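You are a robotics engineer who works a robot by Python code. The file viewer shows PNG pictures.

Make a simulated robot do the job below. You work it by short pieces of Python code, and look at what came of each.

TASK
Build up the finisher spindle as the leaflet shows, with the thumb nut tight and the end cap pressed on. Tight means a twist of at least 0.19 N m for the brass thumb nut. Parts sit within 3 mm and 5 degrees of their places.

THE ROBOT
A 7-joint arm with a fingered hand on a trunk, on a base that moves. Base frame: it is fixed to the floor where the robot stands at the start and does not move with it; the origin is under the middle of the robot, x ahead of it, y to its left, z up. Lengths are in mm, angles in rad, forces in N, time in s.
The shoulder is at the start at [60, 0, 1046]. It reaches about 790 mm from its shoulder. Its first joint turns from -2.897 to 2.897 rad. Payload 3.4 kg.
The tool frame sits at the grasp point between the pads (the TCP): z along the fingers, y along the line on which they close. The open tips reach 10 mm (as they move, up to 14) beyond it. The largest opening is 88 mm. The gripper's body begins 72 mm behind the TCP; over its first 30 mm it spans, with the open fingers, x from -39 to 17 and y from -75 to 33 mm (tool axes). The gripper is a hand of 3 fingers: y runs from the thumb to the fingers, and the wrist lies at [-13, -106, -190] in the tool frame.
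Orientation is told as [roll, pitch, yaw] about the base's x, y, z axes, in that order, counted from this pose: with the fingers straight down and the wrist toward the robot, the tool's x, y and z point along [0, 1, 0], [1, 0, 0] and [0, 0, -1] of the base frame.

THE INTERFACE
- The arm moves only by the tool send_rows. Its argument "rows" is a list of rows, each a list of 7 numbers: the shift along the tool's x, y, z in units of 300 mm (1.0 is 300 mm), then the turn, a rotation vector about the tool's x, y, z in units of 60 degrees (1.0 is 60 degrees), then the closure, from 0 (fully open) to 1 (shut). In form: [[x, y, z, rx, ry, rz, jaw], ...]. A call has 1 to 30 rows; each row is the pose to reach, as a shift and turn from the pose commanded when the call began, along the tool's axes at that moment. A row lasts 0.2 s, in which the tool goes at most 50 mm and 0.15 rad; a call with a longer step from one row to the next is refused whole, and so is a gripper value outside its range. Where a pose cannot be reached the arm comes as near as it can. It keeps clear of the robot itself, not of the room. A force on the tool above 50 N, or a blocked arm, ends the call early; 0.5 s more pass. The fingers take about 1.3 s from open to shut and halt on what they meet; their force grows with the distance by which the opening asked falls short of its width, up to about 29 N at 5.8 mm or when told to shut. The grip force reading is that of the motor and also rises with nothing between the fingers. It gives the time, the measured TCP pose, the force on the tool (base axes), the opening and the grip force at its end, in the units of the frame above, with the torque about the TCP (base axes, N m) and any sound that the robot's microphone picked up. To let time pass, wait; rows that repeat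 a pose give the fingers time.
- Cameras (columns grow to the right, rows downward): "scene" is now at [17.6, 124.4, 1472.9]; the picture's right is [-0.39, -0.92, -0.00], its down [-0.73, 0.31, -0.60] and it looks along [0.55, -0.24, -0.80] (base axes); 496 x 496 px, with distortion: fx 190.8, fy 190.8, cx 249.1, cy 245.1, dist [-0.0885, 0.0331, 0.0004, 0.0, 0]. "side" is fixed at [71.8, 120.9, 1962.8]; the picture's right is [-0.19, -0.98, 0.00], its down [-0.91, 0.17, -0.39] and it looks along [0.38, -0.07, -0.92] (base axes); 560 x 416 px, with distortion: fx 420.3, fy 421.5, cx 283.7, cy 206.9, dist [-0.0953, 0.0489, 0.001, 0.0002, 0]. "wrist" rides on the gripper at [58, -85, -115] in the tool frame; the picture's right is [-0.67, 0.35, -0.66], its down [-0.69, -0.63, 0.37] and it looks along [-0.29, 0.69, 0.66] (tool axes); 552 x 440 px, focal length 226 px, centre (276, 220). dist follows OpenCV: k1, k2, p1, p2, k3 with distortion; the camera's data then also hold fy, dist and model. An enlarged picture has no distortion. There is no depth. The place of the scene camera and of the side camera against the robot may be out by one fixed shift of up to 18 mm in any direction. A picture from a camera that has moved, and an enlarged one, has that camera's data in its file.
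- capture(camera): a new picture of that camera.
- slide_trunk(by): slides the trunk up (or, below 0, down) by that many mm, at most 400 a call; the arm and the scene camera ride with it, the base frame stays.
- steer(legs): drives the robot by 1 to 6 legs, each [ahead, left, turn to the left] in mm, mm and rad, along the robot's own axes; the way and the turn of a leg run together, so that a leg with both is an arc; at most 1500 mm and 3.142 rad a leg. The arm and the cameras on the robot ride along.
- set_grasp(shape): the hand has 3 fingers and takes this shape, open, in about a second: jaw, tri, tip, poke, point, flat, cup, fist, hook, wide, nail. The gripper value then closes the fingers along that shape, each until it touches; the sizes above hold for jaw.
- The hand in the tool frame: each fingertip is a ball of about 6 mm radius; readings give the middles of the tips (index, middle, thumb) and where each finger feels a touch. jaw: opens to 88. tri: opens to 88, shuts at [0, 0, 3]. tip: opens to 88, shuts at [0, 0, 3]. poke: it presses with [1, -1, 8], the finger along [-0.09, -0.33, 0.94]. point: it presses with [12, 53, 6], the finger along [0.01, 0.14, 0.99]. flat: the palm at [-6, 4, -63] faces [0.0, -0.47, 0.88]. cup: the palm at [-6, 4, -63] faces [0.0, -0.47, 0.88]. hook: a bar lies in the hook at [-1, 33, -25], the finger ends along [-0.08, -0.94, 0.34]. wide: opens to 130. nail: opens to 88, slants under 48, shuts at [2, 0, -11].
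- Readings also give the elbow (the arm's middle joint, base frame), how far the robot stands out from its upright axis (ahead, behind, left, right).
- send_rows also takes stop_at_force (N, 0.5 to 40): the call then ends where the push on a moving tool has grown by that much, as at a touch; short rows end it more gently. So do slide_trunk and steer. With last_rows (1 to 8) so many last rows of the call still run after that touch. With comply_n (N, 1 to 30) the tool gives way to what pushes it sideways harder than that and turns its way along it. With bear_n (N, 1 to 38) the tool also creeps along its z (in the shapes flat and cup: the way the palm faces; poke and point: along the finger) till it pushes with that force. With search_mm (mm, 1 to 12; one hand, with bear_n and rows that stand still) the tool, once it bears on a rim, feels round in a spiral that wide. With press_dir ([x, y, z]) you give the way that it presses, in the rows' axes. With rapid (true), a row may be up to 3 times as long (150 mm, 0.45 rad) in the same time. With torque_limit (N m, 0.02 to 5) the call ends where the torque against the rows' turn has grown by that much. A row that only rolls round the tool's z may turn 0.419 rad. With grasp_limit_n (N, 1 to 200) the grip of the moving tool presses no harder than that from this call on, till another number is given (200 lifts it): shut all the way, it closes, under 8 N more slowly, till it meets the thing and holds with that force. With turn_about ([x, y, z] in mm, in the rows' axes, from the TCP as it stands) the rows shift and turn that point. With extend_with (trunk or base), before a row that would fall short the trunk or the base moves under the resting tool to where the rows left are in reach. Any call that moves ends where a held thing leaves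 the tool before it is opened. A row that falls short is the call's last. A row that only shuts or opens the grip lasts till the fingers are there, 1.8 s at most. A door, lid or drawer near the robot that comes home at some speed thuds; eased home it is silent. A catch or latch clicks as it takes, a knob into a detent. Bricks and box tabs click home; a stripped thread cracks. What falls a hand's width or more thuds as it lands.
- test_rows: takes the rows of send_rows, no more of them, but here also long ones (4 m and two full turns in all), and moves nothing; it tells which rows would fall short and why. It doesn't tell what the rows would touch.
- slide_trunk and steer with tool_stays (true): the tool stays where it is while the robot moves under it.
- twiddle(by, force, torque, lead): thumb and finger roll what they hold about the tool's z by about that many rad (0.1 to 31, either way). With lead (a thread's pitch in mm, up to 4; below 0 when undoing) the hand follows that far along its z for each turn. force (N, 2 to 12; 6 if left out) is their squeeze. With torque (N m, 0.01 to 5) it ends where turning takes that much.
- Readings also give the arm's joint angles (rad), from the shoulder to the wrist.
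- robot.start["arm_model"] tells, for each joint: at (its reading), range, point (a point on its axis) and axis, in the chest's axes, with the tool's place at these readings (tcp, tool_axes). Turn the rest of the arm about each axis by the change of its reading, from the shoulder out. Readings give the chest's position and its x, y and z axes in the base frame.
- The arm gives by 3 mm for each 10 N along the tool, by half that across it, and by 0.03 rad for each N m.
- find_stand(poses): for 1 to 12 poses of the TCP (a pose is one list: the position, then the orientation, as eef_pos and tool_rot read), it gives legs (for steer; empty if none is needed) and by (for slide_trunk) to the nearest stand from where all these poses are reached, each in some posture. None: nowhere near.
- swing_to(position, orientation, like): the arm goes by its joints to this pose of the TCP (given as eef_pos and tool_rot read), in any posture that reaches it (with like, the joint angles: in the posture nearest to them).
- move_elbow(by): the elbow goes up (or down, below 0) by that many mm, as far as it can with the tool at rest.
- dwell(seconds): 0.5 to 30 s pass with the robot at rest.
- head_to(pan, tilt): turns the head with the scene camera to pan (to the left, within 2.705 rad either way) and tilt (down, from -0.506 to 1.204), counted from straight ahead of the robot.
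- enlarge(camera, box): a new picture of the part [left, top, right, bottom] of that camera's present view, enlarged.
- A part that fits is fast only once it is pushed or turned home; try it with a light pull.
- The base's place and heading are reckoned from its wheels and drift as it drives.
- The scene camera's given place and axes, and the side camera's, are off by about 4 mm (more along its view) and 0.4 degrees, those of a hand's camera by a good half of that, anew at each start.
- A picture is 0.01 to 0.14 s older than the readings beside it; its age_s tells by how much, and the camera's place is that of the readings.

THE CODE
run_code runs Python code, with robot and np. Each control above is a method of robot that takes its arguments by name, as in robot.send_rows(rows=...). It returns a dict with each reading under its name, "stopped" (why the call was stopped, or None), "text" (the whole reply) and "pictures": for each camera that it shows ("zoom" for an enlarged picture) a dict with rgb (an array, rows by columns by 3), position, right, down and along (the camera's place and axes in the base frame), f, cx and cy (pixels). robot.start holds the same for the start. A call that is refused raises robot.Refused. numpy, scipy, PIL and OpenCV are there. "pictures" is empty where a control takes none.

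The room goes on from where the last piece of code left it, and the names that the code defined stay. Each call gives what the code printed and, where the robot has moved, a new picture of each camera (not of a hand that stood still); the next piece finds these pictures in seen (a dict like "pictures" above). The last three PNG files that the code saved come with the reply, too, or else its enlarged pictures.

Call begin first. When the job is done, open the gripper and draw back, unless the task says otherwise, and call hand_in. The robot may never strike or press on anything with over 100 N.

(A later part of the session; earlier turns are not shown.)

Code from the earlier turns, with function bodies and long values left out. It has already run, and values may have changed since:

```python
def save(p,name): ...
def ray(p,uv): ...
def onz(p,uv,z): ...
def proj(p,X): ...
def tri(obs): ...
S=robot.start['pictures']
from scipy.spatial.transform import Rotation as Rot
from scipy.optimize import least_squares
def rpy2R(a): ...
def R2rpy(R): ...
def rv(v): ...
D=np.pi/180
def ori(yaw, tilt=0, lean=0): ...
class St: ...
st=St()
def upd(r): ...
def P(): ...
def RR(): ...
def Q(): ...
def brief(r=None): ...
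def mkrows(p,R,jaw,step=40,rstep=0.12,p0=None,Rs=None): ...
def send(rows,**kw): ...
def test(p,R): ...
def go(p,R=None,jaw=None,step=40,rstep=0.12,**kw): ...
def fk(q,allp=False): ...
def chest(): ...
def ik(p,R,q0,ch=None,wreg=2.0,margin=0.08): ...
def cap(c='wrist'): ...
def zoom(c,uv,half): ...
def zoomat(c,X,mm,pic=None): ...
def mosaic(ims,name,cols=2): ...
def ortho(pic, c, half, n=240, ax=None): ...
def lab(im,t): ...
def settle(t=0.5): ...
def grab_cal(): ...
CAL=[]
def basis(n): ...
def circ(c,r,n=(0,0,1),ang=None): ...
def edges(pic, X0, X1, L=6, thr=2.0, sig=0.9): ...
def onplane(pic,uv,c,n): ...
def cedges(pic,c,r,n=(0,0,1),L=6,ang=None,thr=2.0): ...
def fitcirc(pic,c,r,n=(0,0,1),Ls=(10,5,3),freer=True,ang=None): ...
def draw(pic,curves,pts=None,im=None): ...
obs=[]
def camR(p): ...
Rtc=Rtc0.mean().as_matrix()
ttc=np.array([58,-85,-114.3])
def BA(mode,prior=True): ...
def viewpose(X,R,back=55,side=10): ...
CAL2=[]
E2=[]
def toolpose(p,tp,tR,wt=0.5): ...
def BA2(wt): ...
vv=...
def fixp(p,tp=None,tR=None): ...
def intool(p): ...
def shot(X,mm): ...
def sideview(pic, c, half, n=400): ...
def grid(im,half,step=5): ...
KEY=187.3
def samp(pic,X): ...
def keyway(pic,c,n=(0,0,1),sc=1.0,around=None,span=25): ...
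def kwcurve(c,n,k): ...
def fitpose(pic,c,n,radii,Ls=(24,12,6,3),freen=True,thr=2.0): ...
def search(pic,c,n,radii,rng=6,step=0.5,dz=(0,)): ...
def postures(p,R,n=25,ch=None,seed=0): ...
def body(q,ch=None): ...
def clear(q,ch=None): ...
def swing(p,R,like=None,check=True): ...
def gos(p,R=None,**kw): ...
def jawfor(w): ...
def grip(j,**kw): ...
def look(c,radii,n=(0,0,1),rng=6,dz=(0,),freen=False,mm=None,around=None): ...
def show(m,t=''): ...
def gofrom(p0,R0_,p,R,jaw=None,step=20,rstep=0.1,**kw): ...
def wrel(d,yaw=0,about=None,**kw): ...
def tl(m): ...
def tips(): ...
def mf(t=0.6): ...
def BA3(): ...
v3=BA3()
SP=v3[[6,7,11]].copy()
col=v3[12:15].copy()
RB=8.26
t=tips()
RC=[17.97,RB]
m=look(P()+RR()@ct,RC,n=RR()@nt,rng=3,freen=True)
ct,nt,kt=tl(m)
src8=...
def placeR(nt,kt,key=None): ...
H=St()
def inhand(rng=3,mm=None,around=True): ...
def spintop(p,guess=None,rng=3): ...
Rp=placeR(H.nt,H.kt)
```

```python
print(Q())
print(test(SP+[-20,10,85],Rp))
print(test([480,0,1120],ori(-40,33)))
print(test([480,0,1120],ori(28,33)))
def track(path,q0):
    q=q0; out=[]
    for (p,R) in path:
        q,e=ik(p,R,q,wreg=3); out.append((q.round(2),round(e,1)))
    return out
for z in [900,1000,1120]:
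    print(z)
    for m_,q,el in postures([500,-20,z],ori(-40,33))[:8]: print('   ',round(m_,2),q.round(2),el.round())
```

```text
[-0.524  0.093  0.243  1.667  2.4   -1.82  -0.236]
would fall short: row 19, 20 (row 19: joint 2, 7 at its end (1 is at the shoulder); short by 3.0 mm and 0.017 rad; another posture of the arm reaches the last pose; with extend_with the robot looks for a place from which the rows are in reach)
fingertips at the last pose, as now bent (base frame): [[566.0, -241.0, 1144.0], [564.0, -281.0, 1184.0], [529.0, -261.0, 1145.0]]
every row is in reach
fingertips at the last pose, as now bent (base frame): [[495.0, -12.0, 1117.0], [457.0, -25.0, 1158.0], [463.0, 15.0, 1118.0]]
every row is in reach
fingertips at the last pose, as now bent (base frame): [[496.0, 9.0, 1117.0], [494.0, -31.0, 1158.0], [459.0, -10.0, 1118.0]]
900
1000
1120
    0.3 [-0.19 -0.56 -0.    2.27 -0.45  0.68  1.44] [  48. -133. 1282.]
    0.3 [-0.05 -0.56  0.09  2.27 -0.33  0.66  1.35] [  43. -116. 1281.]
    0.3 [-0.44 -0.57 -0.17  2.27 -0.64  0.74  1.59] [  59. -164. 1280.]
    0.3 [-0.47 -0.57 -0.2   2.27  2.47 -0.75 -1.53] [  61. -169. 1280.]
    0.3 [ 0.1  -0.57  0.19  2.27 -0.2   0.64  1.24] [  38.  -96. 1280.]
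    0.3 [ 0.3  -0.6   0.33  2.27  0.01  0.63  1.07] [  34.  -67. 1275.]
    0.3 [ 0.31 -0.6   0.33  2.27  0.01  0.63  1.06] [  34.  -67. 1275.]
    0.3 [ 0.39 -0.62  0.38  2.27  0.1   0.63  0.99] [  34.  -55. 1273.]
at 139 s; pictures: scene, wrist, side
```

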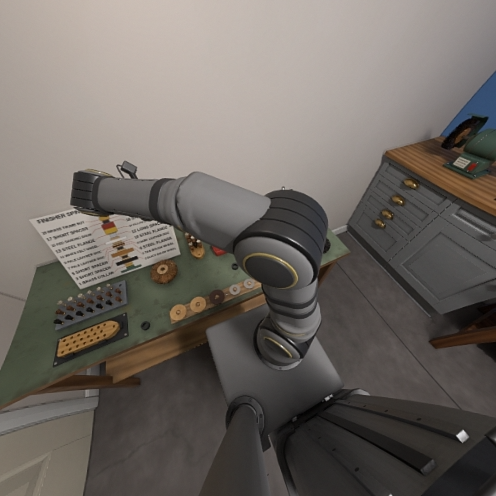

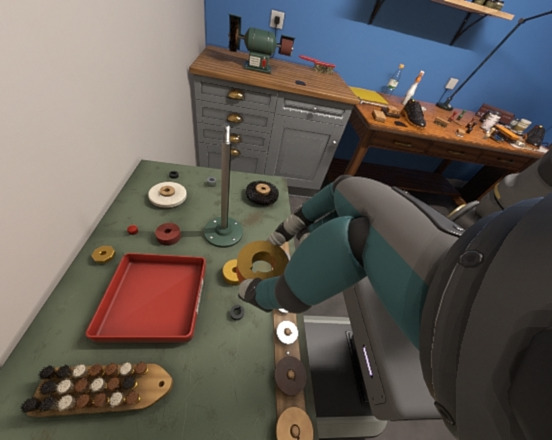

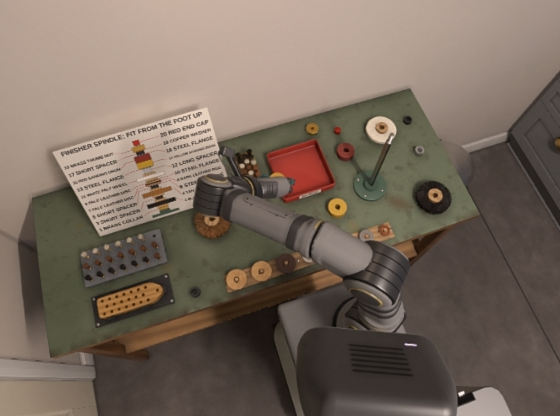

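```python
for p in [[600,-30,950],[620,-30,930],[640,-30,980],[580,-30,900],[600,-30,1000]]:
    for y in [-35,-25]:
        q,e=ik(p,ori(y,33),np.array([-0.3,0.3,0,2.0,0,0.3,1.0])); print(p,y,q.round(2),round(e,1),clear(q))
```

```text
[600, -30, 950] -35 [-0.77  0.12 -0.78  2.27  0.21 -0.05  0.74] 0.3 (155, 237, 197)
[600, -30, 950] -25 [ 0.25  0.11  0.18  2.25 -1.09 -0.11  1.8 ] 0.6 (137, 245, 196)
[620, -30, 930] -35 [-0.38  0.22 -0.41  2.21  0.1  -0.1   0.85] 0.1 (149, 221, 177)
[620, -30, 930] -25 [ 0.45  0.24  0.39  2.18 -0.47 -0.1   1.13] 0.2 (131, 229, 177)
[640, -30, 980] -35 [-0.38  0.16 -0.41  2.08 -0.18  0.08  1.1 ] 0.1 (146, 229, 217)
[640, -30, 980] -25 [0.63 0.2  0.59 2.05 0.19 0.1  0.47] 0.3 (129, 237, 217)
[580, -30, 900] -35 [-0.3   0.19 -0.29  2.38  0.21 -0.25  0.74] 0.1 (158, 229, 147)
[580, -30, 900] -25 [ 0.05  0.19 -0.02  2.36 -0.44 -0.27  1.16] 0.1 (144, 237, 147)
[600, -30, 1000] -35 [-0.07 -0.03 -0.06  2.22 -0.59  0.15  1.49] 0.2 (156, 256, 217)
[600, -30, 1000] -25 [-0.15 -0.01 -0.23  2.19  0.7   0.17  0.03] 0.3 (142, 263, 217)
at 139 s; pictures: none, as the robot has not moved
```

```python
gos([600,-20,1010],ori(-38,33)); print(Q())
swing([600,-20,1010],ori(-38,33),like=[-0.1,-0.03,-0.06,2.22,-0.3,0.15,1.2]); settle(); print(Q())
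m=inhand(); show(m); print(H.ct,H.nt)
Rp=placeR(H.nt,H.kt); gos([560,-100,1130],ori(-10,33)); print(Q()); gos(SP+[0,0,70],Rp); print(Q())
gos(SP+[0,0,H.h+12]-Rp@H.ct,Rp); settle()
m=inhand(); show(m); print(m['c']-SP,Q())
mosaic([draw(m['p'],[circ(SP,4.98)],im=m['im']),zoom('wrist',(245,265),70)],'a.png')
```

```text
[-0.274 -0.049 -0.206  2.199  2.335 -0.239 -1.377]
swing [-0.04 -0.05  0.03  2.2  -0.79  0.23  1.75] 0.0 clear [168 230 217]
Traceback (most recent call last):
  File "code30", line 3, in <module>
    swing([600,-20,1010],ori(-38,33),like=[-0.1,-0.03,-0.06,2.22,-0.3,0.15,1.2]); settle(); print(Q())
    ~~~~~^^^^^^^^^^^^^^^^^^^^^^^^^^^^^^^^^^^^^^^^^^^^^^^^^^^^^^^^^^^^^^^^^^^^^^^
Refused: it found no way there; nothing moved
at 141 s; pictures: scene, wrist, side
```

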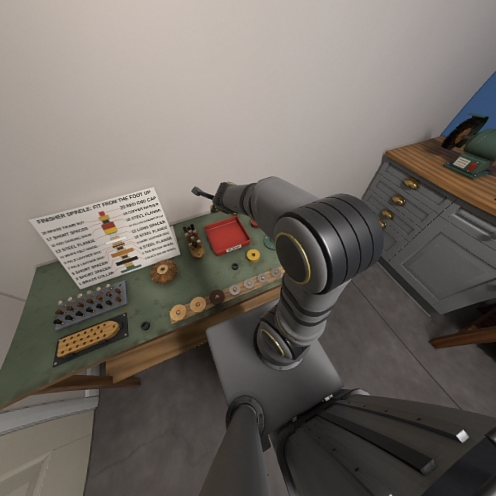

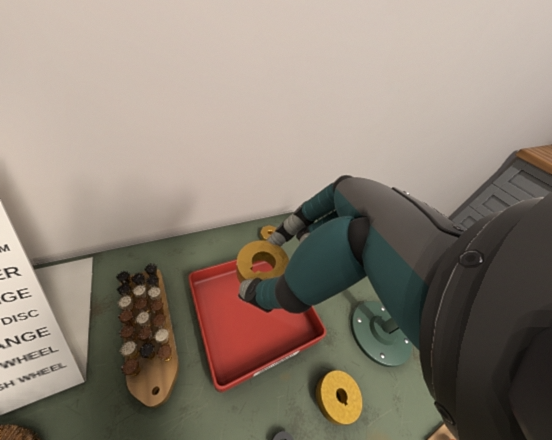

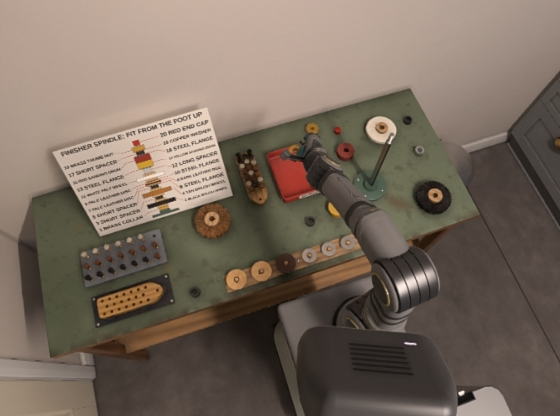

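```python
def crosspath(q0,q6_to,n=8):
    c,C=chest(); p0,R_=fk(q0); q=q0.copy(); out=[]
    for q6 in np.linspace(q0[5],q6_to,n+1)[1:]:
        def f(x):
            qq=np.r_[x[:5],q6,x[5]]; a,b=fk(qq); return np.r_[500*Rot.from_matrix(R_.T@b).as_rotvec(),(qq-q)*[8,8,8,8,40,0,8],(a-p0)*0.01]
        x=least_squares(f,np.r_[q[:5],q[6]]).x; q=np.r_[x[:5],q6,x[5]]; out.append((C@fk(q)[0]+c,q.copy()))
    return out
for p,q in crosspath(Q(),0.25): print(p.round(),q.round(2),clear(q))
q=np.array([-0.274,-0.049,-0.206,2.199,2.335,-0.239,-1.377]); q1=np.array([-0.04,-0.05,0.03,2.2,-0.79,0.23,1.75])
for t in np.linspace(0,1,6): a,b=fk(q+(q1-q)*t); print((a-fk(q)[0]).round(),np.linalg.norm(Rot.from_matrix(fk(q)[1].T@b).as_rotvec()).round(2))
```

```text
[603. -37. 998.] [-0.25 -0.02 -0.23  2.21  2.33 -0.18 -1.4 ] (152, 256, 217)
[606. -52. 987.] [-0.22  0.01 -0.26  2.22  2.33 -0.12 -1.43] (136, 262, 217)
[607. -67. 975.] [-0.19  0.04 -0.29  2.24  2.33 -0.06 -1.45] (121, 270, 217)
[607. -81. 963.] [-0.17  0.07 -0.31  2.25  2.33  0.01 -1.48] (107, 278, 210)
[606. -96. 951.] [-0.15  0.1  -0.34  2.26  2.33  0.07 -1.5 ] (93, 287, 198)
[ 604. -109.  939.] [-0.13  0.13 -0.37  2.27  2.33  0.13 -1.52] (80, 296, 186)
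[ 601. -122.  928.] [-0.12  0.16 -0.4   2.29  2.33  0.19 -1.55] (69, 306, 174)
[ 597. -135.  916.] [-0.1   0.2  -0.44  2.3   2.33  0.25 -1.57] (58, 315, 163)
[0. 0. 0.] 0.0
[20.  7. 24.] 0.15
[23. 29. 33.] 0.23
[13. 42. 23.] 0.23
[ 1. 33.  7.] 0.15
[0. 3. 1.] 0.01
at 141 s; pictures: none, as the robot has not moved
```

```python
gos([580,90,1010],ori(-25,33)); print(Q())
path=crosspath(Q(),0.3,10); R_=RR(); p_=P()
for p,q in path[::3]: print(p.round(),q.round(2),clear(q))
rows=[list(R_.T@(p-p_)/300)+[0,0,0,1.0] for p,q in path]
print(robot.test_rows(rows=[[float(x) for x in r] for r in rows])['text'])
r=send(rows); brief(); print(Q(),clear(Q()))
```

```text
[-0.394  0.009 -0.077  2.128  2.339 -0.265 -1.363]
[ 589.   75. 1001.] [-0.37  0.03 -0.1   2.14  2.34 -0.21 -1.39] (245, 179, 217)
[603.  31. 969.] [-0.3   0.1  -0.19  2.19  2.33 -0.04 -1.47] (195, 200, 215)
[607. -12. 935.] [-0.25  0.17 -0.28  2.23  2.33  0.13 -1.54] (153, 222, 182)
[600. -51. 903.] [-0.22  0.26 -0.38  2.27  2.33  0.3  -1.6 ] (118, 246, 149)
every row is in reach
fingertips at the last pose, as now bent (base frame): [[617.0, -58.0, 899.0], [584.0, -80.0, 940.0], [579.0, -41.0, 899.0]]
t 145.0 p [600.2, -51.1, 902.0] rot [0.573, -0.002, -0.443] F [0.6, -0.3, 0.0] T [-0.04, 0.02, 0.01] w 28.1 g 14.8 
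[-0.246  0.26  -0.407  2.278  2.327  0.309 -1.595] (118, 247, 149)
at 145 s; pictures: scene, wrist, side
```

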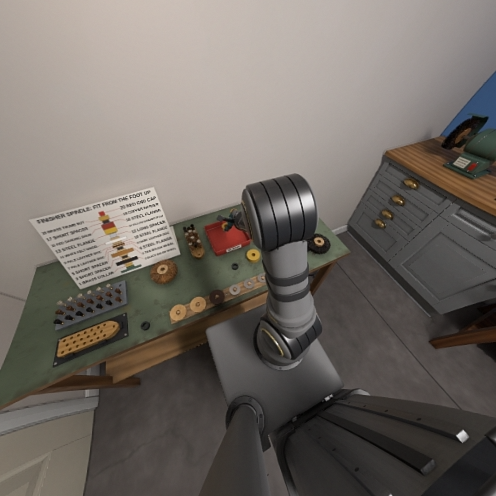

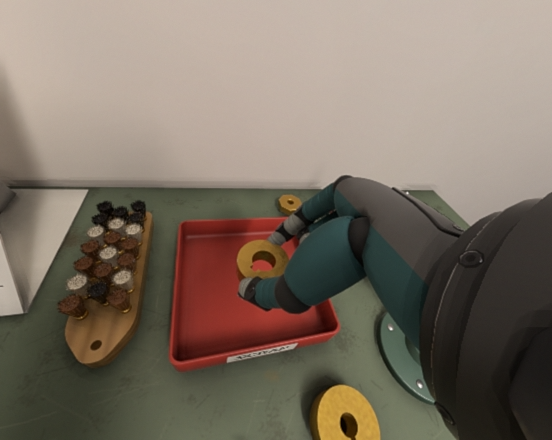

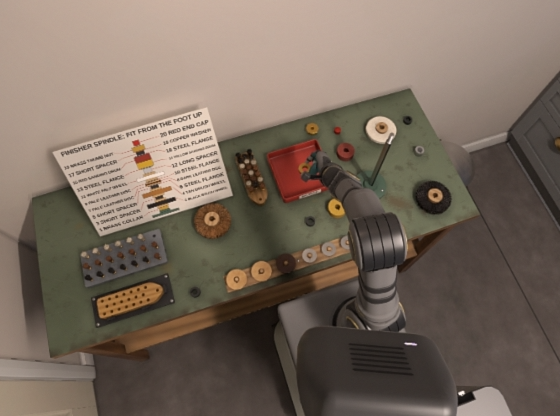

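```python
gos([590,-30,950],ori(-5,33)); print(Q(),clear(Q()))
gos([570,-40,1130],ori(5,33)); print(Q(),clear(Q()))
m=inhand(); show(m); print(H.ct,H.nt)
Rp=placeR(H.nt,H.kt); gos(SP+[0,0,70],Rp); print(Q())
gos(SP+[0,0,H.h+12]-Rp@H.ct,Rp); settle()
m=inhand(); show(m); print(m['c']-SP,Q())
mosaic([draw(m['p'],[circ(SP,4.98)],im=m['im']),zoom('wrist',(245,265),70)],'a.png')
```

```text
[-0.079  0.178 -0.312  2.162  1.442  0.511 -1.033] (98, 238, 197)
[-0.066 -0.077 -0.358  1.822  0.763  0.942 -0.391] (170, 304, 217)
 c [ 568.34  -39.26 1130.81] n [-0.005  0.016  1.   ] key 164.8 fit 0.75 3.0
[ 0.58151351 -0.96328715 -0.28522364] [ 0.56026625  0.00340308 -0.82837192]
[ 0.565  0.689 -0.503  0.853  1.145  1.904 -0.913]
 c [ 570.81 -259.88 1086.43] n [ 0.011 -0.     1.   ] key 186.9 fit 0.74 2.7
[2.31980358e-02 3.62992006e-02 2.41272225e+01] [ 0.487  0.674 -0.562  1.056  1.134  1.817 -1.059]
at 151 s; pictures: scene, wrist, side, a.png
```

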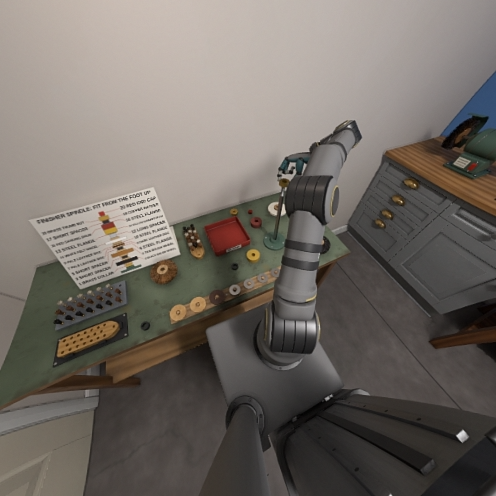

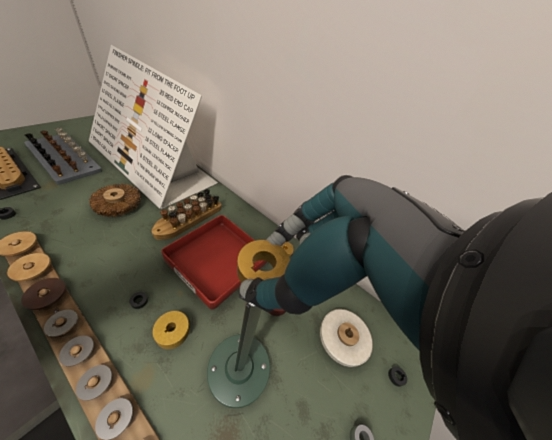

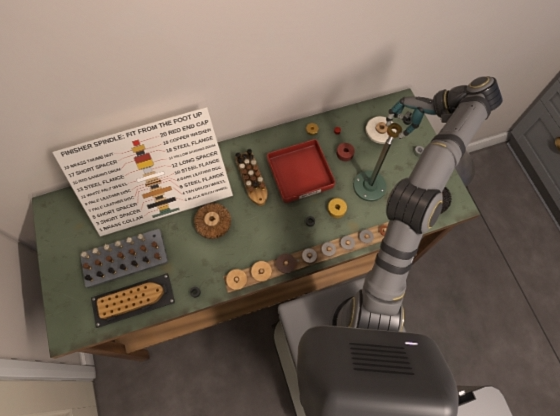

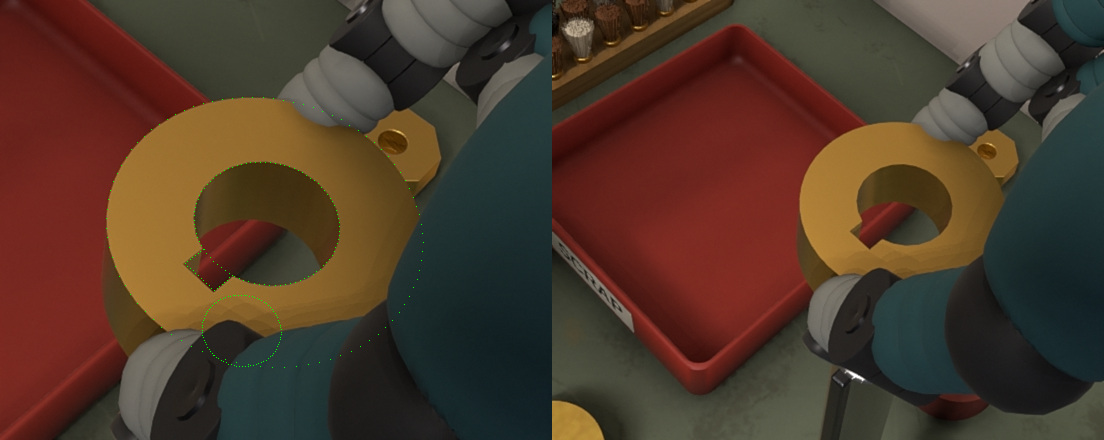

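```python
src9=r'''
def align(m,spc,dz,**kw):
    # move so that the part's top centre comes to spc+[0,0,dz], level and keyed
    p=m['p']; Rp=placeR(H.nt,H.kt); return gofrom(p['tp'],p['tR'],np.array(spc)+[0,0,dz]-Rp@H.ct,Rp,**kw)
'''
exec(src9)
r=align(m,SP,-3,stop_at_force=4,step=8); print(mf()); brief()
m=inhand(rng=0); show(m); c,fr=spintop(m['p']); print(c-SP,fr,m['c']-c)
mosaic([draw(m['p'],[circ(c,4.98)],im=m['im']),zoomat('side',SP+[0,0,0],60,S['side'])],'a.png')
```

```text
[-0.16  0.04 -0.76]
t 153.6 p [572.2, -258.8, 1058.9] rot [0.586, -0.01, 0.484] F [-1.0, -0.4, -0.7] T [-0.01, 0.0, -0.01] w 27.2 g 14.8 
 c [ 570.91 -259.54 1059.58] n [0.001 0.003 1.   ] key 186.5 fit 0.76 2.6
[0.02715973 0.60702534 0.        ] 1.0 [ 0.09658412 -0.22573153 -2.73154997]
at 154 s; pictures: scene, wrist, side, a.png
```

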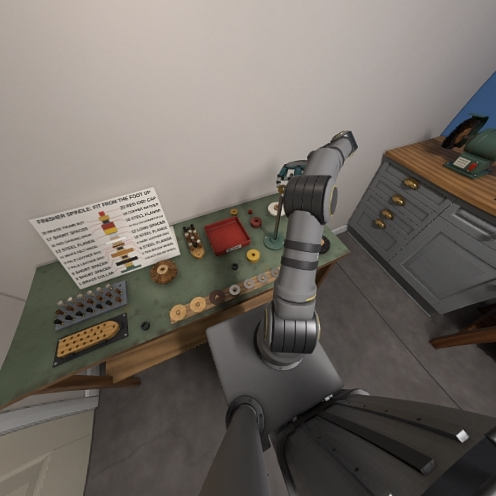

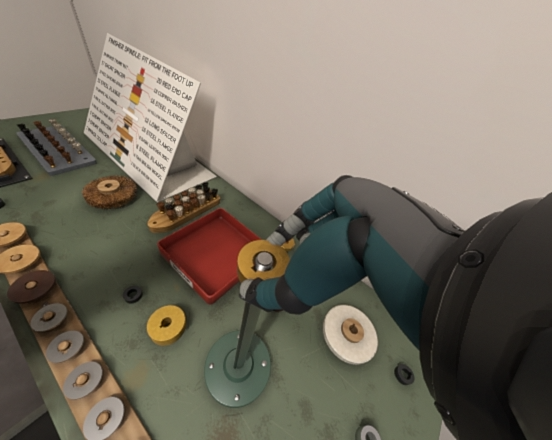

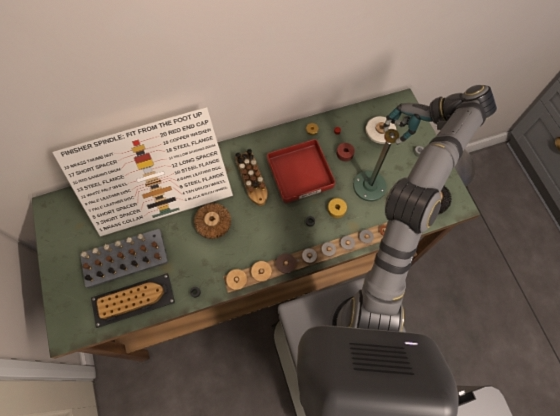

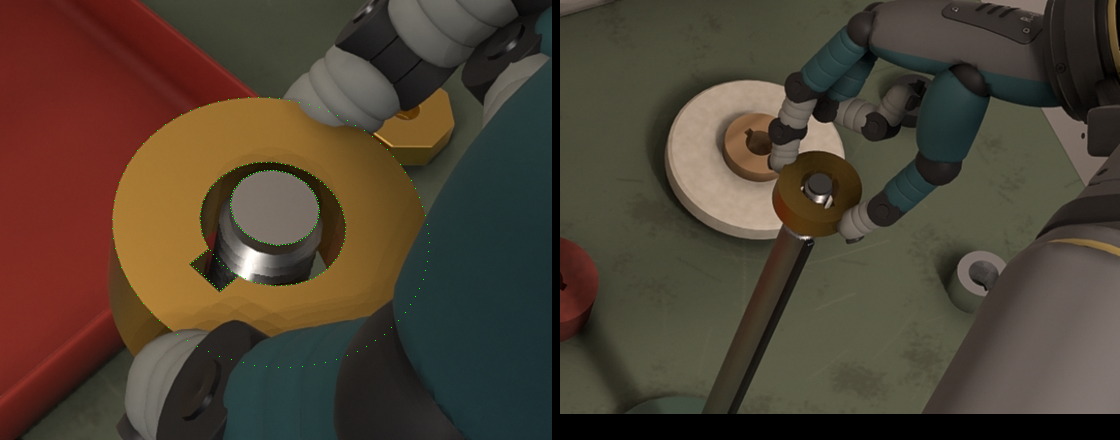

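```python
r=align(m,c,-15,stop_at_force=4,step=6); print(mf())
r=wrel([0,0,-30],stop_at_force=5,step=2); print(mf()); brief()
m=inhand(rng=2); show(m); print(m['c']-SP, H.ct,H.nt)
mosaic([m['im'],zoomat('side',P(),60,S['side'])],'a.png')
```

```text
[-0.17  0.07 -0.51]
[-0.28  0.27 -0.48]
t 159.6 p [570.9, -259.0, 1017.2] rot [0.588, -0.011, 0.498] F [-0.1, -0.5, -1.4] T [-0.01, 0.01, -0.01] w 27.2 g 15.2 
 c [ 570.14 -259.31 1017.4 ] n [ 0.004 -0.003  1.   ] key 186.9 fit 0.56 2.3
[ -0.65180969   0.60648339 -44.90674624] [ 0.60826094 -0.96792085 -0.42149308] [ 0.55124594  0.01230925 -0.8341921 ]
at 160 s; pictures: scene, wrist, side, a.png
```

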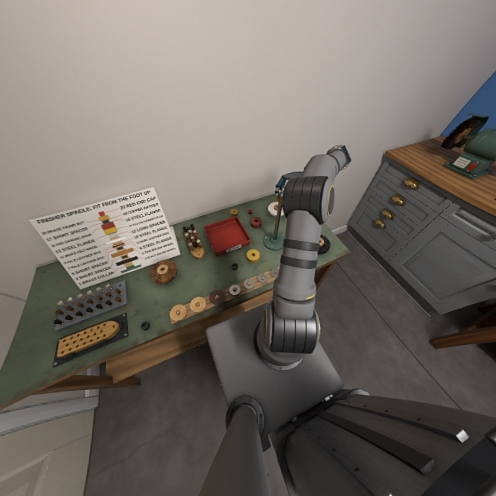

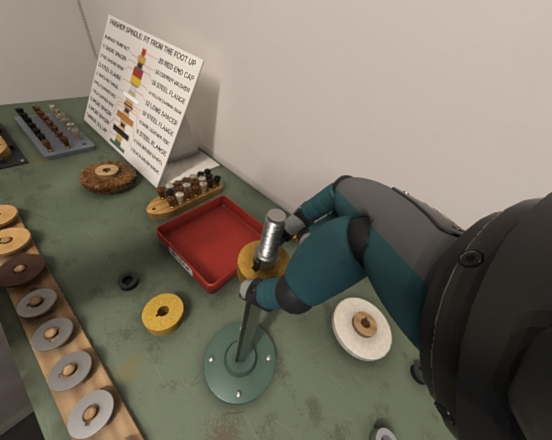

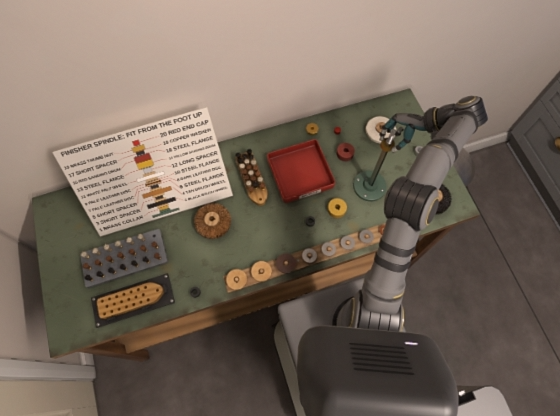

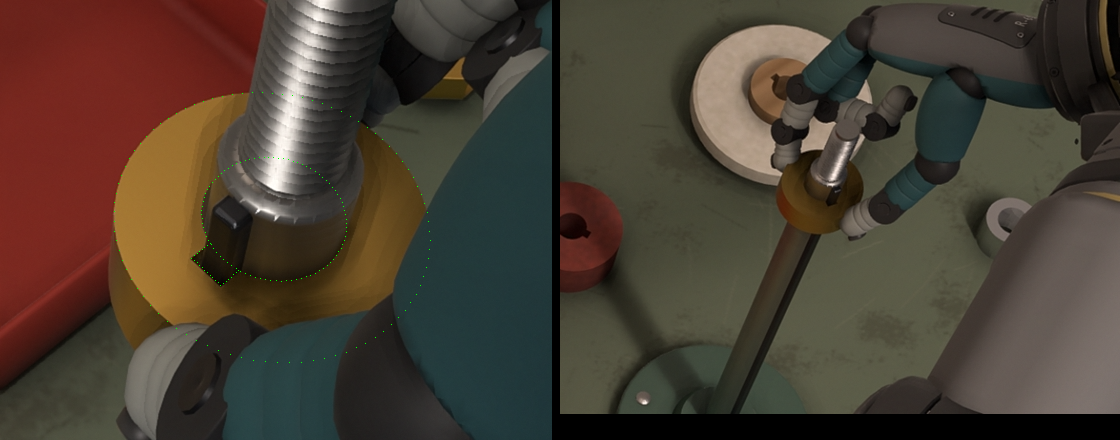

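```python
for i in range(3):
    print(test(P()+[0,0,-50],RR())[:60].split('\n')[0])
    r=wrel([0,0,-50],stop_at_force=6,step=5); print(mf(),P(),st.r.get('touch'),Q())
    if r['stopped']: break
m=inhand(rng=2); show(m); print(m['c']-SP, H.ct,H.nt)
mosaic([zoom('wrist',(275,215),110),zoomat('side',P()+[0,0,40],90,S['side'])],'a.png')
```

```text
every row is in reach
[ 0.11 -0.06 -0.39] [ 571.  -259.1  967.6] [[-0.9, 16.5, 2.7], None, [-1.1, -19.4, 2.3]] [ 0.476  0.768 -0.51   1.295  1.122  1.616 -1.33 ]
every row is in reach
[ 0.03 -1.36 -0.68] [ 572.  -258.9  917. ] [[-0.9, 15.7, 2.5], None, [-0.1, -18.9, 2.7]] [ 0.492  0.845 -0.476  1.33   1.141  1.545 -1.419]
every row is in reach
[-0.36 -1.99 -0.16] [ 571.7 -258.3  866.9] [[-1.0, 16.8, 2.9], None, [0.0, -19.2, 1.9]] [ 0.494  0.949 -0.469  1.33   1.189  1.494 -1.497]
 c [ 570.15 -258.98  867.25] n [ 0.012 -0.001  1.   ] key 186.4 fit 0.47 2.4
[  -0.63442553    0.93840393 -195.05390586] [ 0.58736445 -1.01242881 -0.70510332] [ 0.54898477  0.02090214 -0.83558777]
at 169 s; pictures: scene, wrist, side, a.png
```

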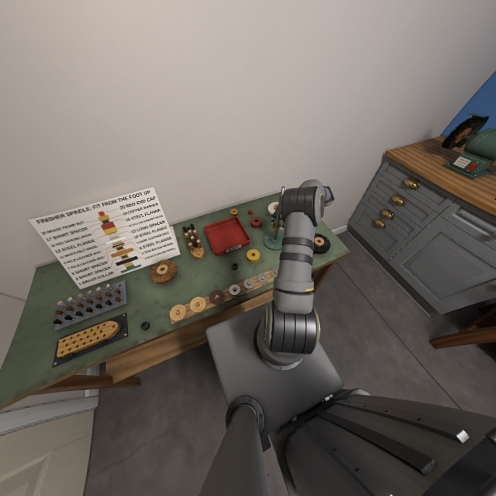

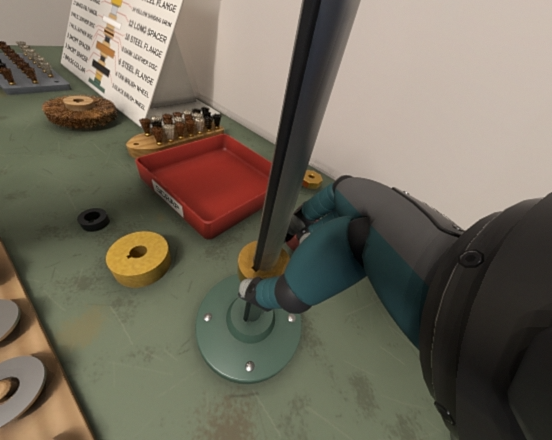

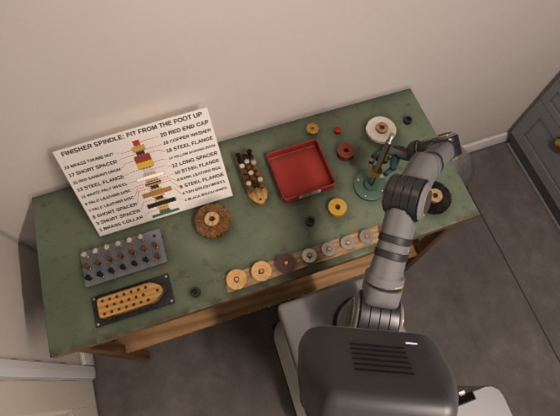

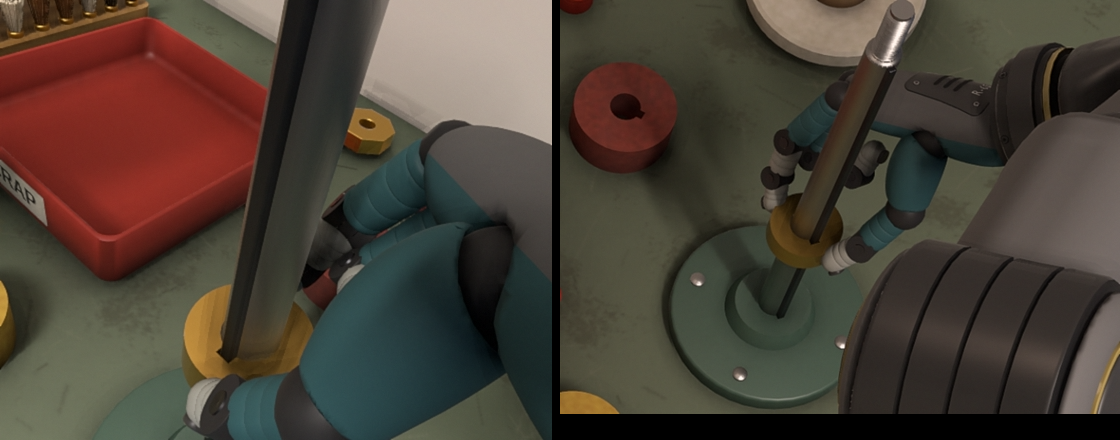

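```python
r=wrel([0,-0.5,-55],stop_at_force=6,step=5); print(mf(),P())
r=wrel([0,0,-30],stop_at_force=4,step=1.5); print(mf(),P(),st.r.get('touch'))
m=inhand(rng=2); show(m)
mosaic([zoom('wrist',(255,265),70),zoomat('side',P(),60,S['side'])],'a.png')
```

```text
[-0.09 -0.3  -1.03] [ 570.6 -259.3  814.3]
stopped: stopped in row 16: the force on the tool changed by as much as was asked; the commanded pose now lies on the row's line, as far along as the tool got
[-0.15 -0.3   0.13] [ 572.  -257.8  792.6] [[-0.9, 15.8, 2.7], None, [-1.6, -19.2, 1.8]]
 c [ 571.38 -259.44  793.02] n [ 0.005 -0.001  1.   ] key 186.5 fit 0.46 2.4
at 177 s; pictures: scene, wrist, side, a.png
```

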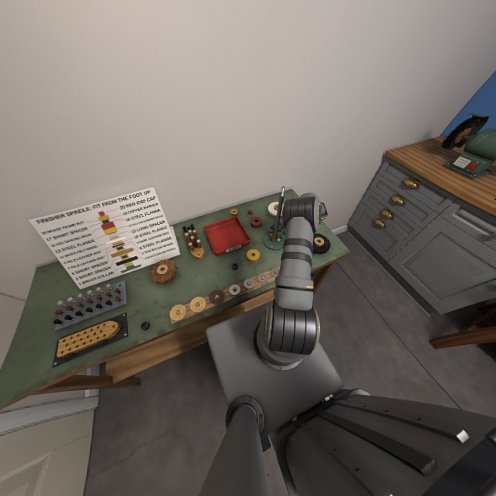

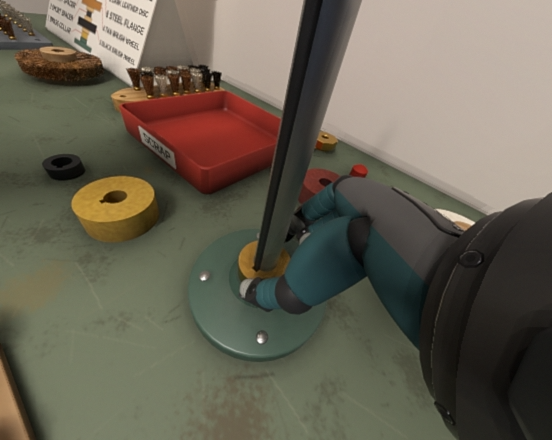

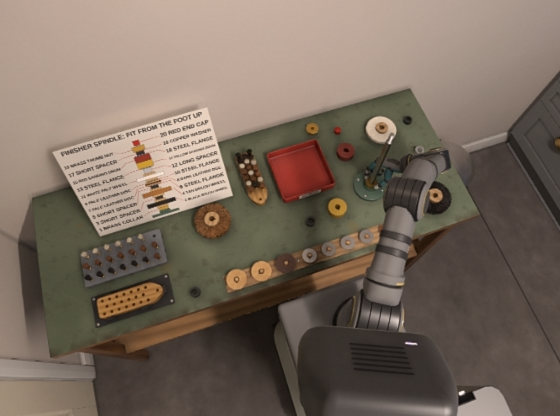

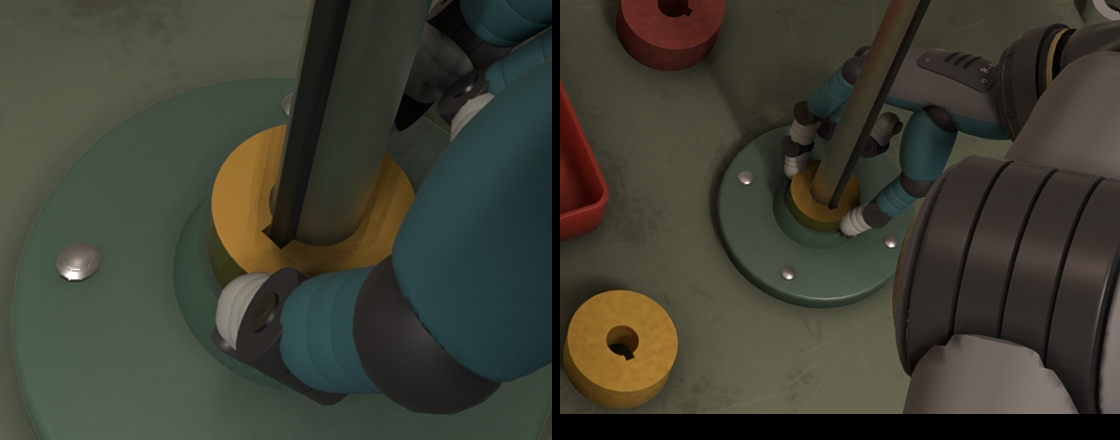

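```python
src10=r'''
def hx():
    x=RR()[:,0].copy(); x[2]=0; return x/np.linalg.norm(x)
def yawnow():
    y=RR()[:,1]; return np.degrees(np.arctan2(y[1],y[0]))
def release(w,up=25,back=60):
    grip(jawfor(w)); settle(); brief()
    r=wrel([0,0,up],stop_at_force=6,step=5); assert not r['stopped']
    r=wrel(-hx()*back,stop_at_force=6,step=5); assert not r['stopped']
def pathclear(p,R,n=8):
    q=Q(); p0=P(); R0_=RR(); w=Rot.from_matrix(R0_.T@R).as_rotvec(); out=[]
    for t in np.linspace(0,1,n+1)[1:]:
        q,e=ik(p0+(np.array(p)-p0)*t,R0_@rv(w*t),q,wreg=3); out.append(clear(q))
    return np.min(out,axis=0)
def goc(p,R=None,minc=20,**kw):
    R=RR() if R is None else R; cl=pathclear(p,R)
    if cl.min()<minc: raise Exception('not clear %s'%cl)
    return gos(p,R,**kw)
def survey(c,rad,mm=None,rng=10):
    # radius and place of a part's top face at an assumed height
    p=shot(c,mm or rad*1.5+rng); c=search(p,c,[0,0,1],[RB],rng); c,r,fr,uv=fitcirc(p,c,RB,Ls=(8,5,3)); c2,r2,fr2,_=fitcirc(p,c,rad,Ls=(20,8,3))
    ct=p['position']+(c-p['position'])*RB/r
    print('bore',c.round(1),round(r,2),round(fr,2),'outer',round(r2,2),round(fr2,2),'=> centre',ct.round(1),'R',round(r2*RB/r,2)); return ct,r2*RB/r,p
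def height(p,c,r,half=30):
    return grid(sideview(p,c+r*np.r_[(p['position']-c)[:2]/np.linalg.norm((p['position']-c)[:2]),0]-[0,0,15],half,440),half,5)
'''
exec(src10)
release(60)
blk=np.array([492,-452,795.])
goc([540,-400,900],ori(-10,33)); R=ori(-80,33)
goc(viewpose(blk,R,back=75,side=8),R,jaw=jawfor(68)); settle(); print(Q(),clear(Q()))
blk,rb,p=survey(blk,22,mm=60,rng=14)
mosaic([draw(p,[circ(blk,rb),circ(blk,RB)]),height(p,blk,rb)],'a.png')
```

```text
t 179.1 p [571.2, -257.7, 792.4] rot [0.588, -0.011, 0.498] F [-0.5, -0.5, -0.6] T [0.0, -0.01, 0.04] w 62.5 g 0.0 
[ 0.326  0.49  -0.686  2.3    2.588  0.478 -1.628] (113, 540, 99)
bore [ 488.5 -441.3  795. ] 8.21 0.99 outer 21.94 0.98 => centre [ 488.7 -441.9  794. ] R 22.06
at 189 s; pictures: scene, wrist, side, a.png
```

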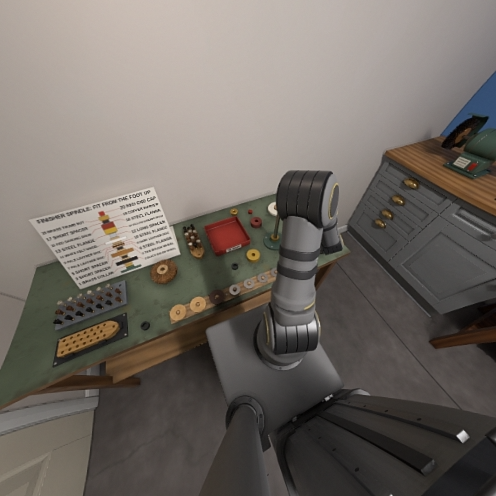

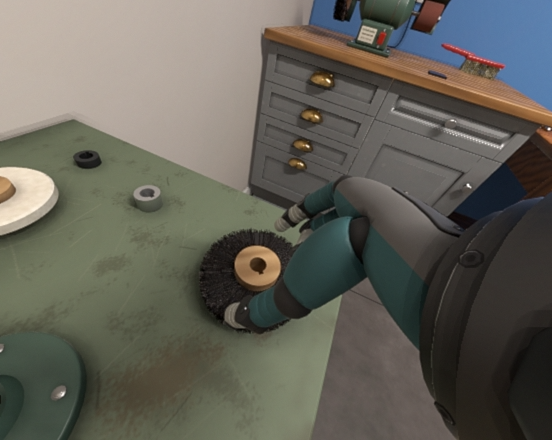

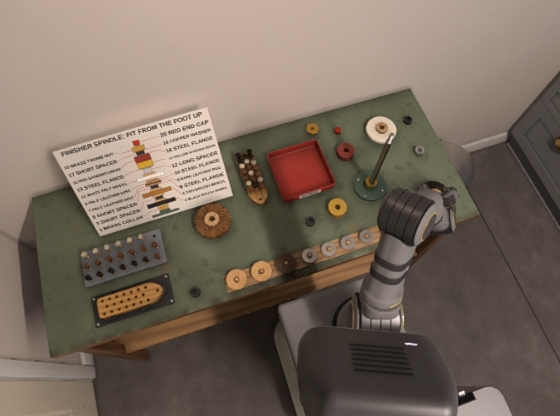

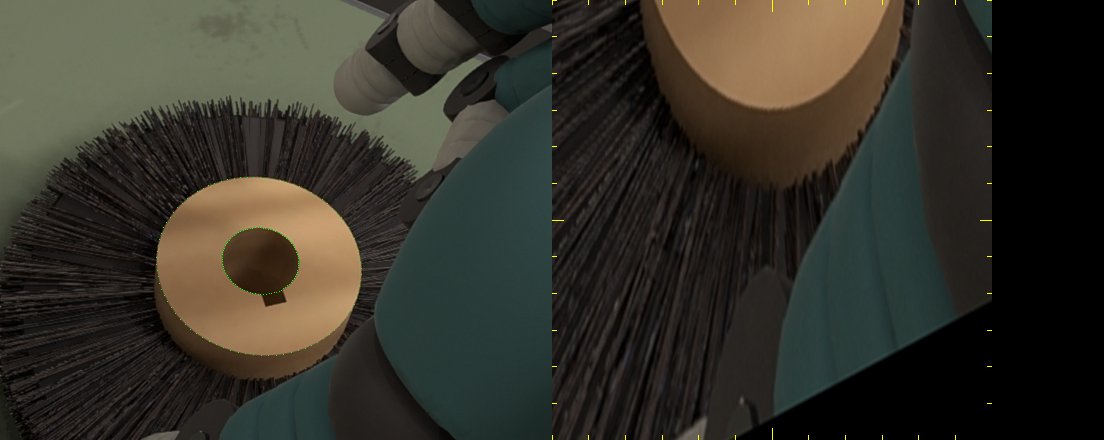

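```python
src11=r'''
def graspP(c,R,d,hoff=0.6,yoff=-0.7):
    n=np.array([0,0,1.]); h=R[:,0].copy(); h[2]=0; h/=np.linalg.norm(h)
    return np.array(c)-n*d-h*hoff-R[:,1]*yoff
def approach(c,rad,R,d,w,hoff=0.6,yoff=-0.7):
    goc(graspP(c,R,d,hoff,yoff)+[0,0,30],R,jaw=jawfor(w),minc=10)
    r=go(graspP(c,R,d,hoff,yoff)+[0,0,6],R,stop_at_force=4,step=5); assert not r['stopped']; settle()
    m=look(c,rad,rng=3); show(m,'pre'); p=m['p']; assert m['fr']>0.45
    r=gofrom(p['tp'],p['tR'],graspP(m['c'],R,d,hoff,yoff),R,step=2,stop_at_force=3); f=mf()
    m=look(m['c'],rad,rng=0); p=m['p']; e=graspP(m['c'],R,d,hoff,yoff)-p['tp']; print('err',e.round(2),'F',f,st.r.get('touch'))
    if np.linalg.norm(e)>0.9 and not r['stopped']:
        wrel(e*0.9); f=mf(); m=look(m['c'],rad,rng=0); p=m['p']; e=graspP(m['c'],R,d,hoff,yoff)-p['tp']; print('err',e.round(2),'F',f,st.r.get('touch'))
    return m
def take(m,rad,h,force=15,lift=40):
    H.ct,H.nt,H.kt=tl(m); H.rad=rad; H.h=h
    grip(1.0,grasp_limit_n=force); print(mf(),st.r['width'],st.r['grasp_force'],st.r.get('touch'))
    r=wrel([0,0,lift],step=5,stop_at_force=8); print(mf(),st.r['width'],st.r.get('touch'))
    m=inhand(); show(m,'held'); print(H.ct.round(2),H.nt.round(3)); return m
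'''
exec(src11)
RW=[22.0,RB]
m=look(blk,RW,rng=3); show(m)
m0=approach(m['c'],RW,R,0.5,66)
m=take(m0,RW,35,force=18); mosaic([m0['im'],m['im']],'a.png')
```

```text
c [ 488.61 -441.73  794.35] n [ 0.001 -0.001  1.   ] key 140.9 fit 0.94 8.9
pre c [ 488.77 -440.56  794.96] n [-0.001  0.     1.   ] key 140.8 fit 0.74 5.1
err [ 0.51 -0.01 -1.38] F [0.63 0.03 2.37] [[-3.1, 42.6, 9.2], None, [-3.9, -43.5, 8.3]]
err [ 0.19 -0.35 -1.67] F [-0.56  0.3   6.87] [[-5.9, 43.3, 7.5], None, [-4.0, -43.3, 8.9]]
[-0.12 -0.46  5.37] 45.9 0.0 [[-3.7, 29.7, 8.5], None, [-3.3, -33.3, 9.3]]
[ 0.21  0.44 -0.96] 25.4 [[-3.0, 20.3, 8.8], None, [-4.6, -23.3, 8.8]]
held c [ 485.9  -440.9   831.66] n [ 0.064 -0.007  0.998] key 116.2 fit 0.13 1.7
[-2.61 -1.97  1.  ] [ 0.592  0.017 -0.805]
at 199 s; pictures: scene, wrist, side, a.png
```

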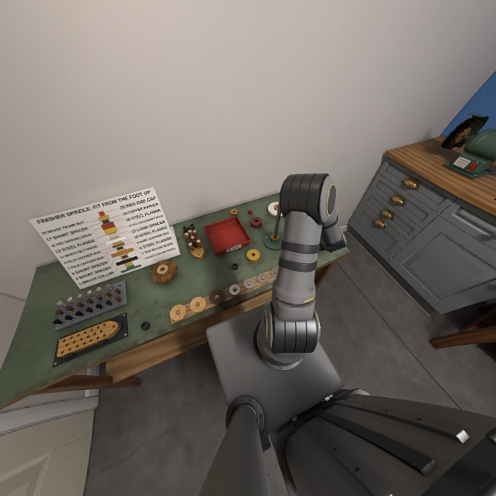

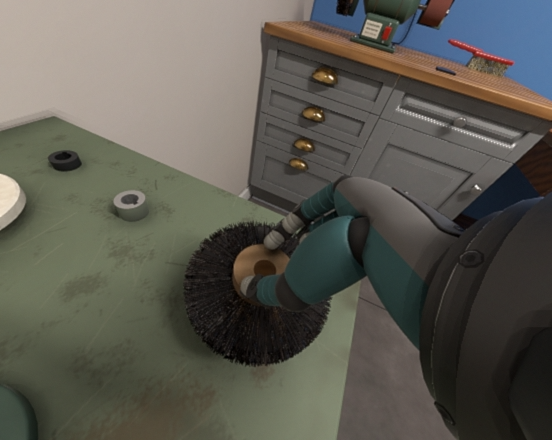

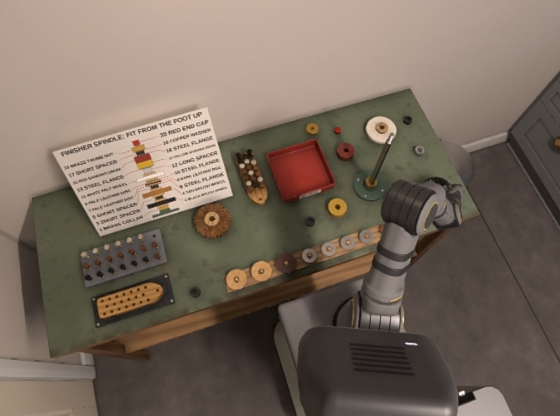

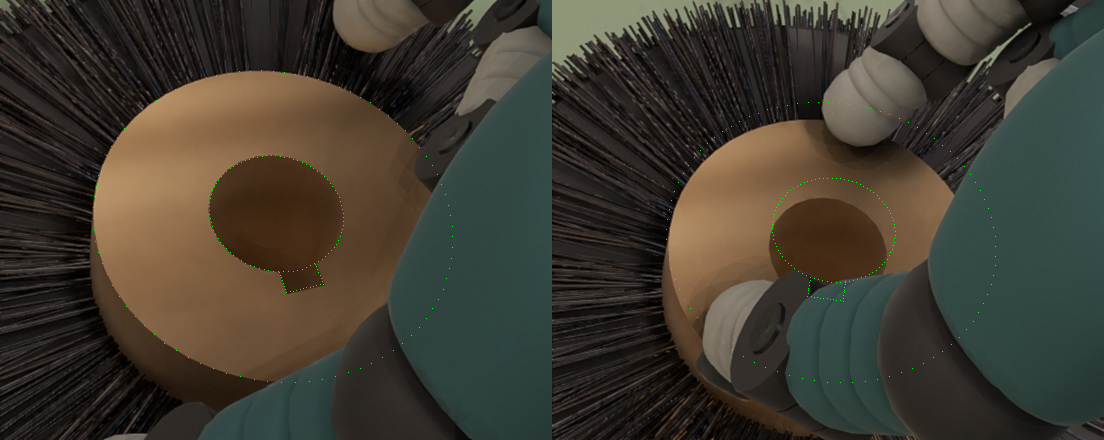

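```python
print(st.r['text'])
r=wrel([0,0,-42],step=2,stop_at_force=2.5); print(mf(),P(),st.r.get('touch'))
grip(jawfor(66)); settle(1.0); brief(); print(tips())
m=look(blk,RW,rng=6); show(m); print(m['p']['tp']-m['c']); mosaic([m['im']],'a.png')
```

```text
time: 198.5
eef_pos: [487.5, -442.0, 834.4]
tool_rot: [0.571, 0.001, -1.398]
contact_force: [-0.1, -0.4, -1.2]
mean force: [0.21, 0.44, -0.96]
torque: [0.02, -0.02, 0.02]
width: 25.4
grasp_force: 18.1
shape: tip
fingertips: [[1.5, 19.3, 2.6], [-7.4, -2.4, -49.0], [-0.2, -20.4, 2.5]]
touch: [[-3.0, 20.3, 8.8], -, [-4.6, -23.3, 8.8]]
joint angles: [0.414, 0.634, -0.632, 2.154, 2.536, 0.501, -1.538]
elbow: [314.8, -170.1, 1238.8]
trunk travel left (down, up): [-514.0, 76.0]
robot x, y, heading: [91.6, -105.1, 0.117]
stands out: [367.0, 277.0, 271.0, 418.0]
chest position: [90.8, -108.5, 1039.3]
chest axes: [[0.9929, 0.119, 0.0004], [-0.119, 0.9929, 0.0], [-0.0003, -0.0001, 1.0]]
head pan, tilt: [-0.403, 0.925]
stopped: stopped in row 17: the force on the tool changed by as much as was asked; the commanded pose now lies on the row's line, as far along as the tool got
[ 0.42 -0.17  0.62] [ 487.2 -441.   803.9] [[-2.8, 19.2, 9.1], None, [-3.8, -22.3, 8.8]]
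t 205.2 p [487.1, -441.0, 803.8] rot [0.571, 0.001, -1.398] F [-0.6, 1.0, 0.0] T [0.01, -0.02, 0.01] w 64.2 g 0.1 
[[  0.2  39.1   3.7]
 [ -7.1  -2.8 -39.2]
 [  0.5 -40.3   1.7]]
 c [ 485.5  -441.19  795.06] n [ 0.    -0.001  1.   ] key 140.4 fit 0.77 6.3
[ 1.83633387 -0.56944289  9.26098564]
at 205 s; pictures: scene, wrist, side, a.png
```

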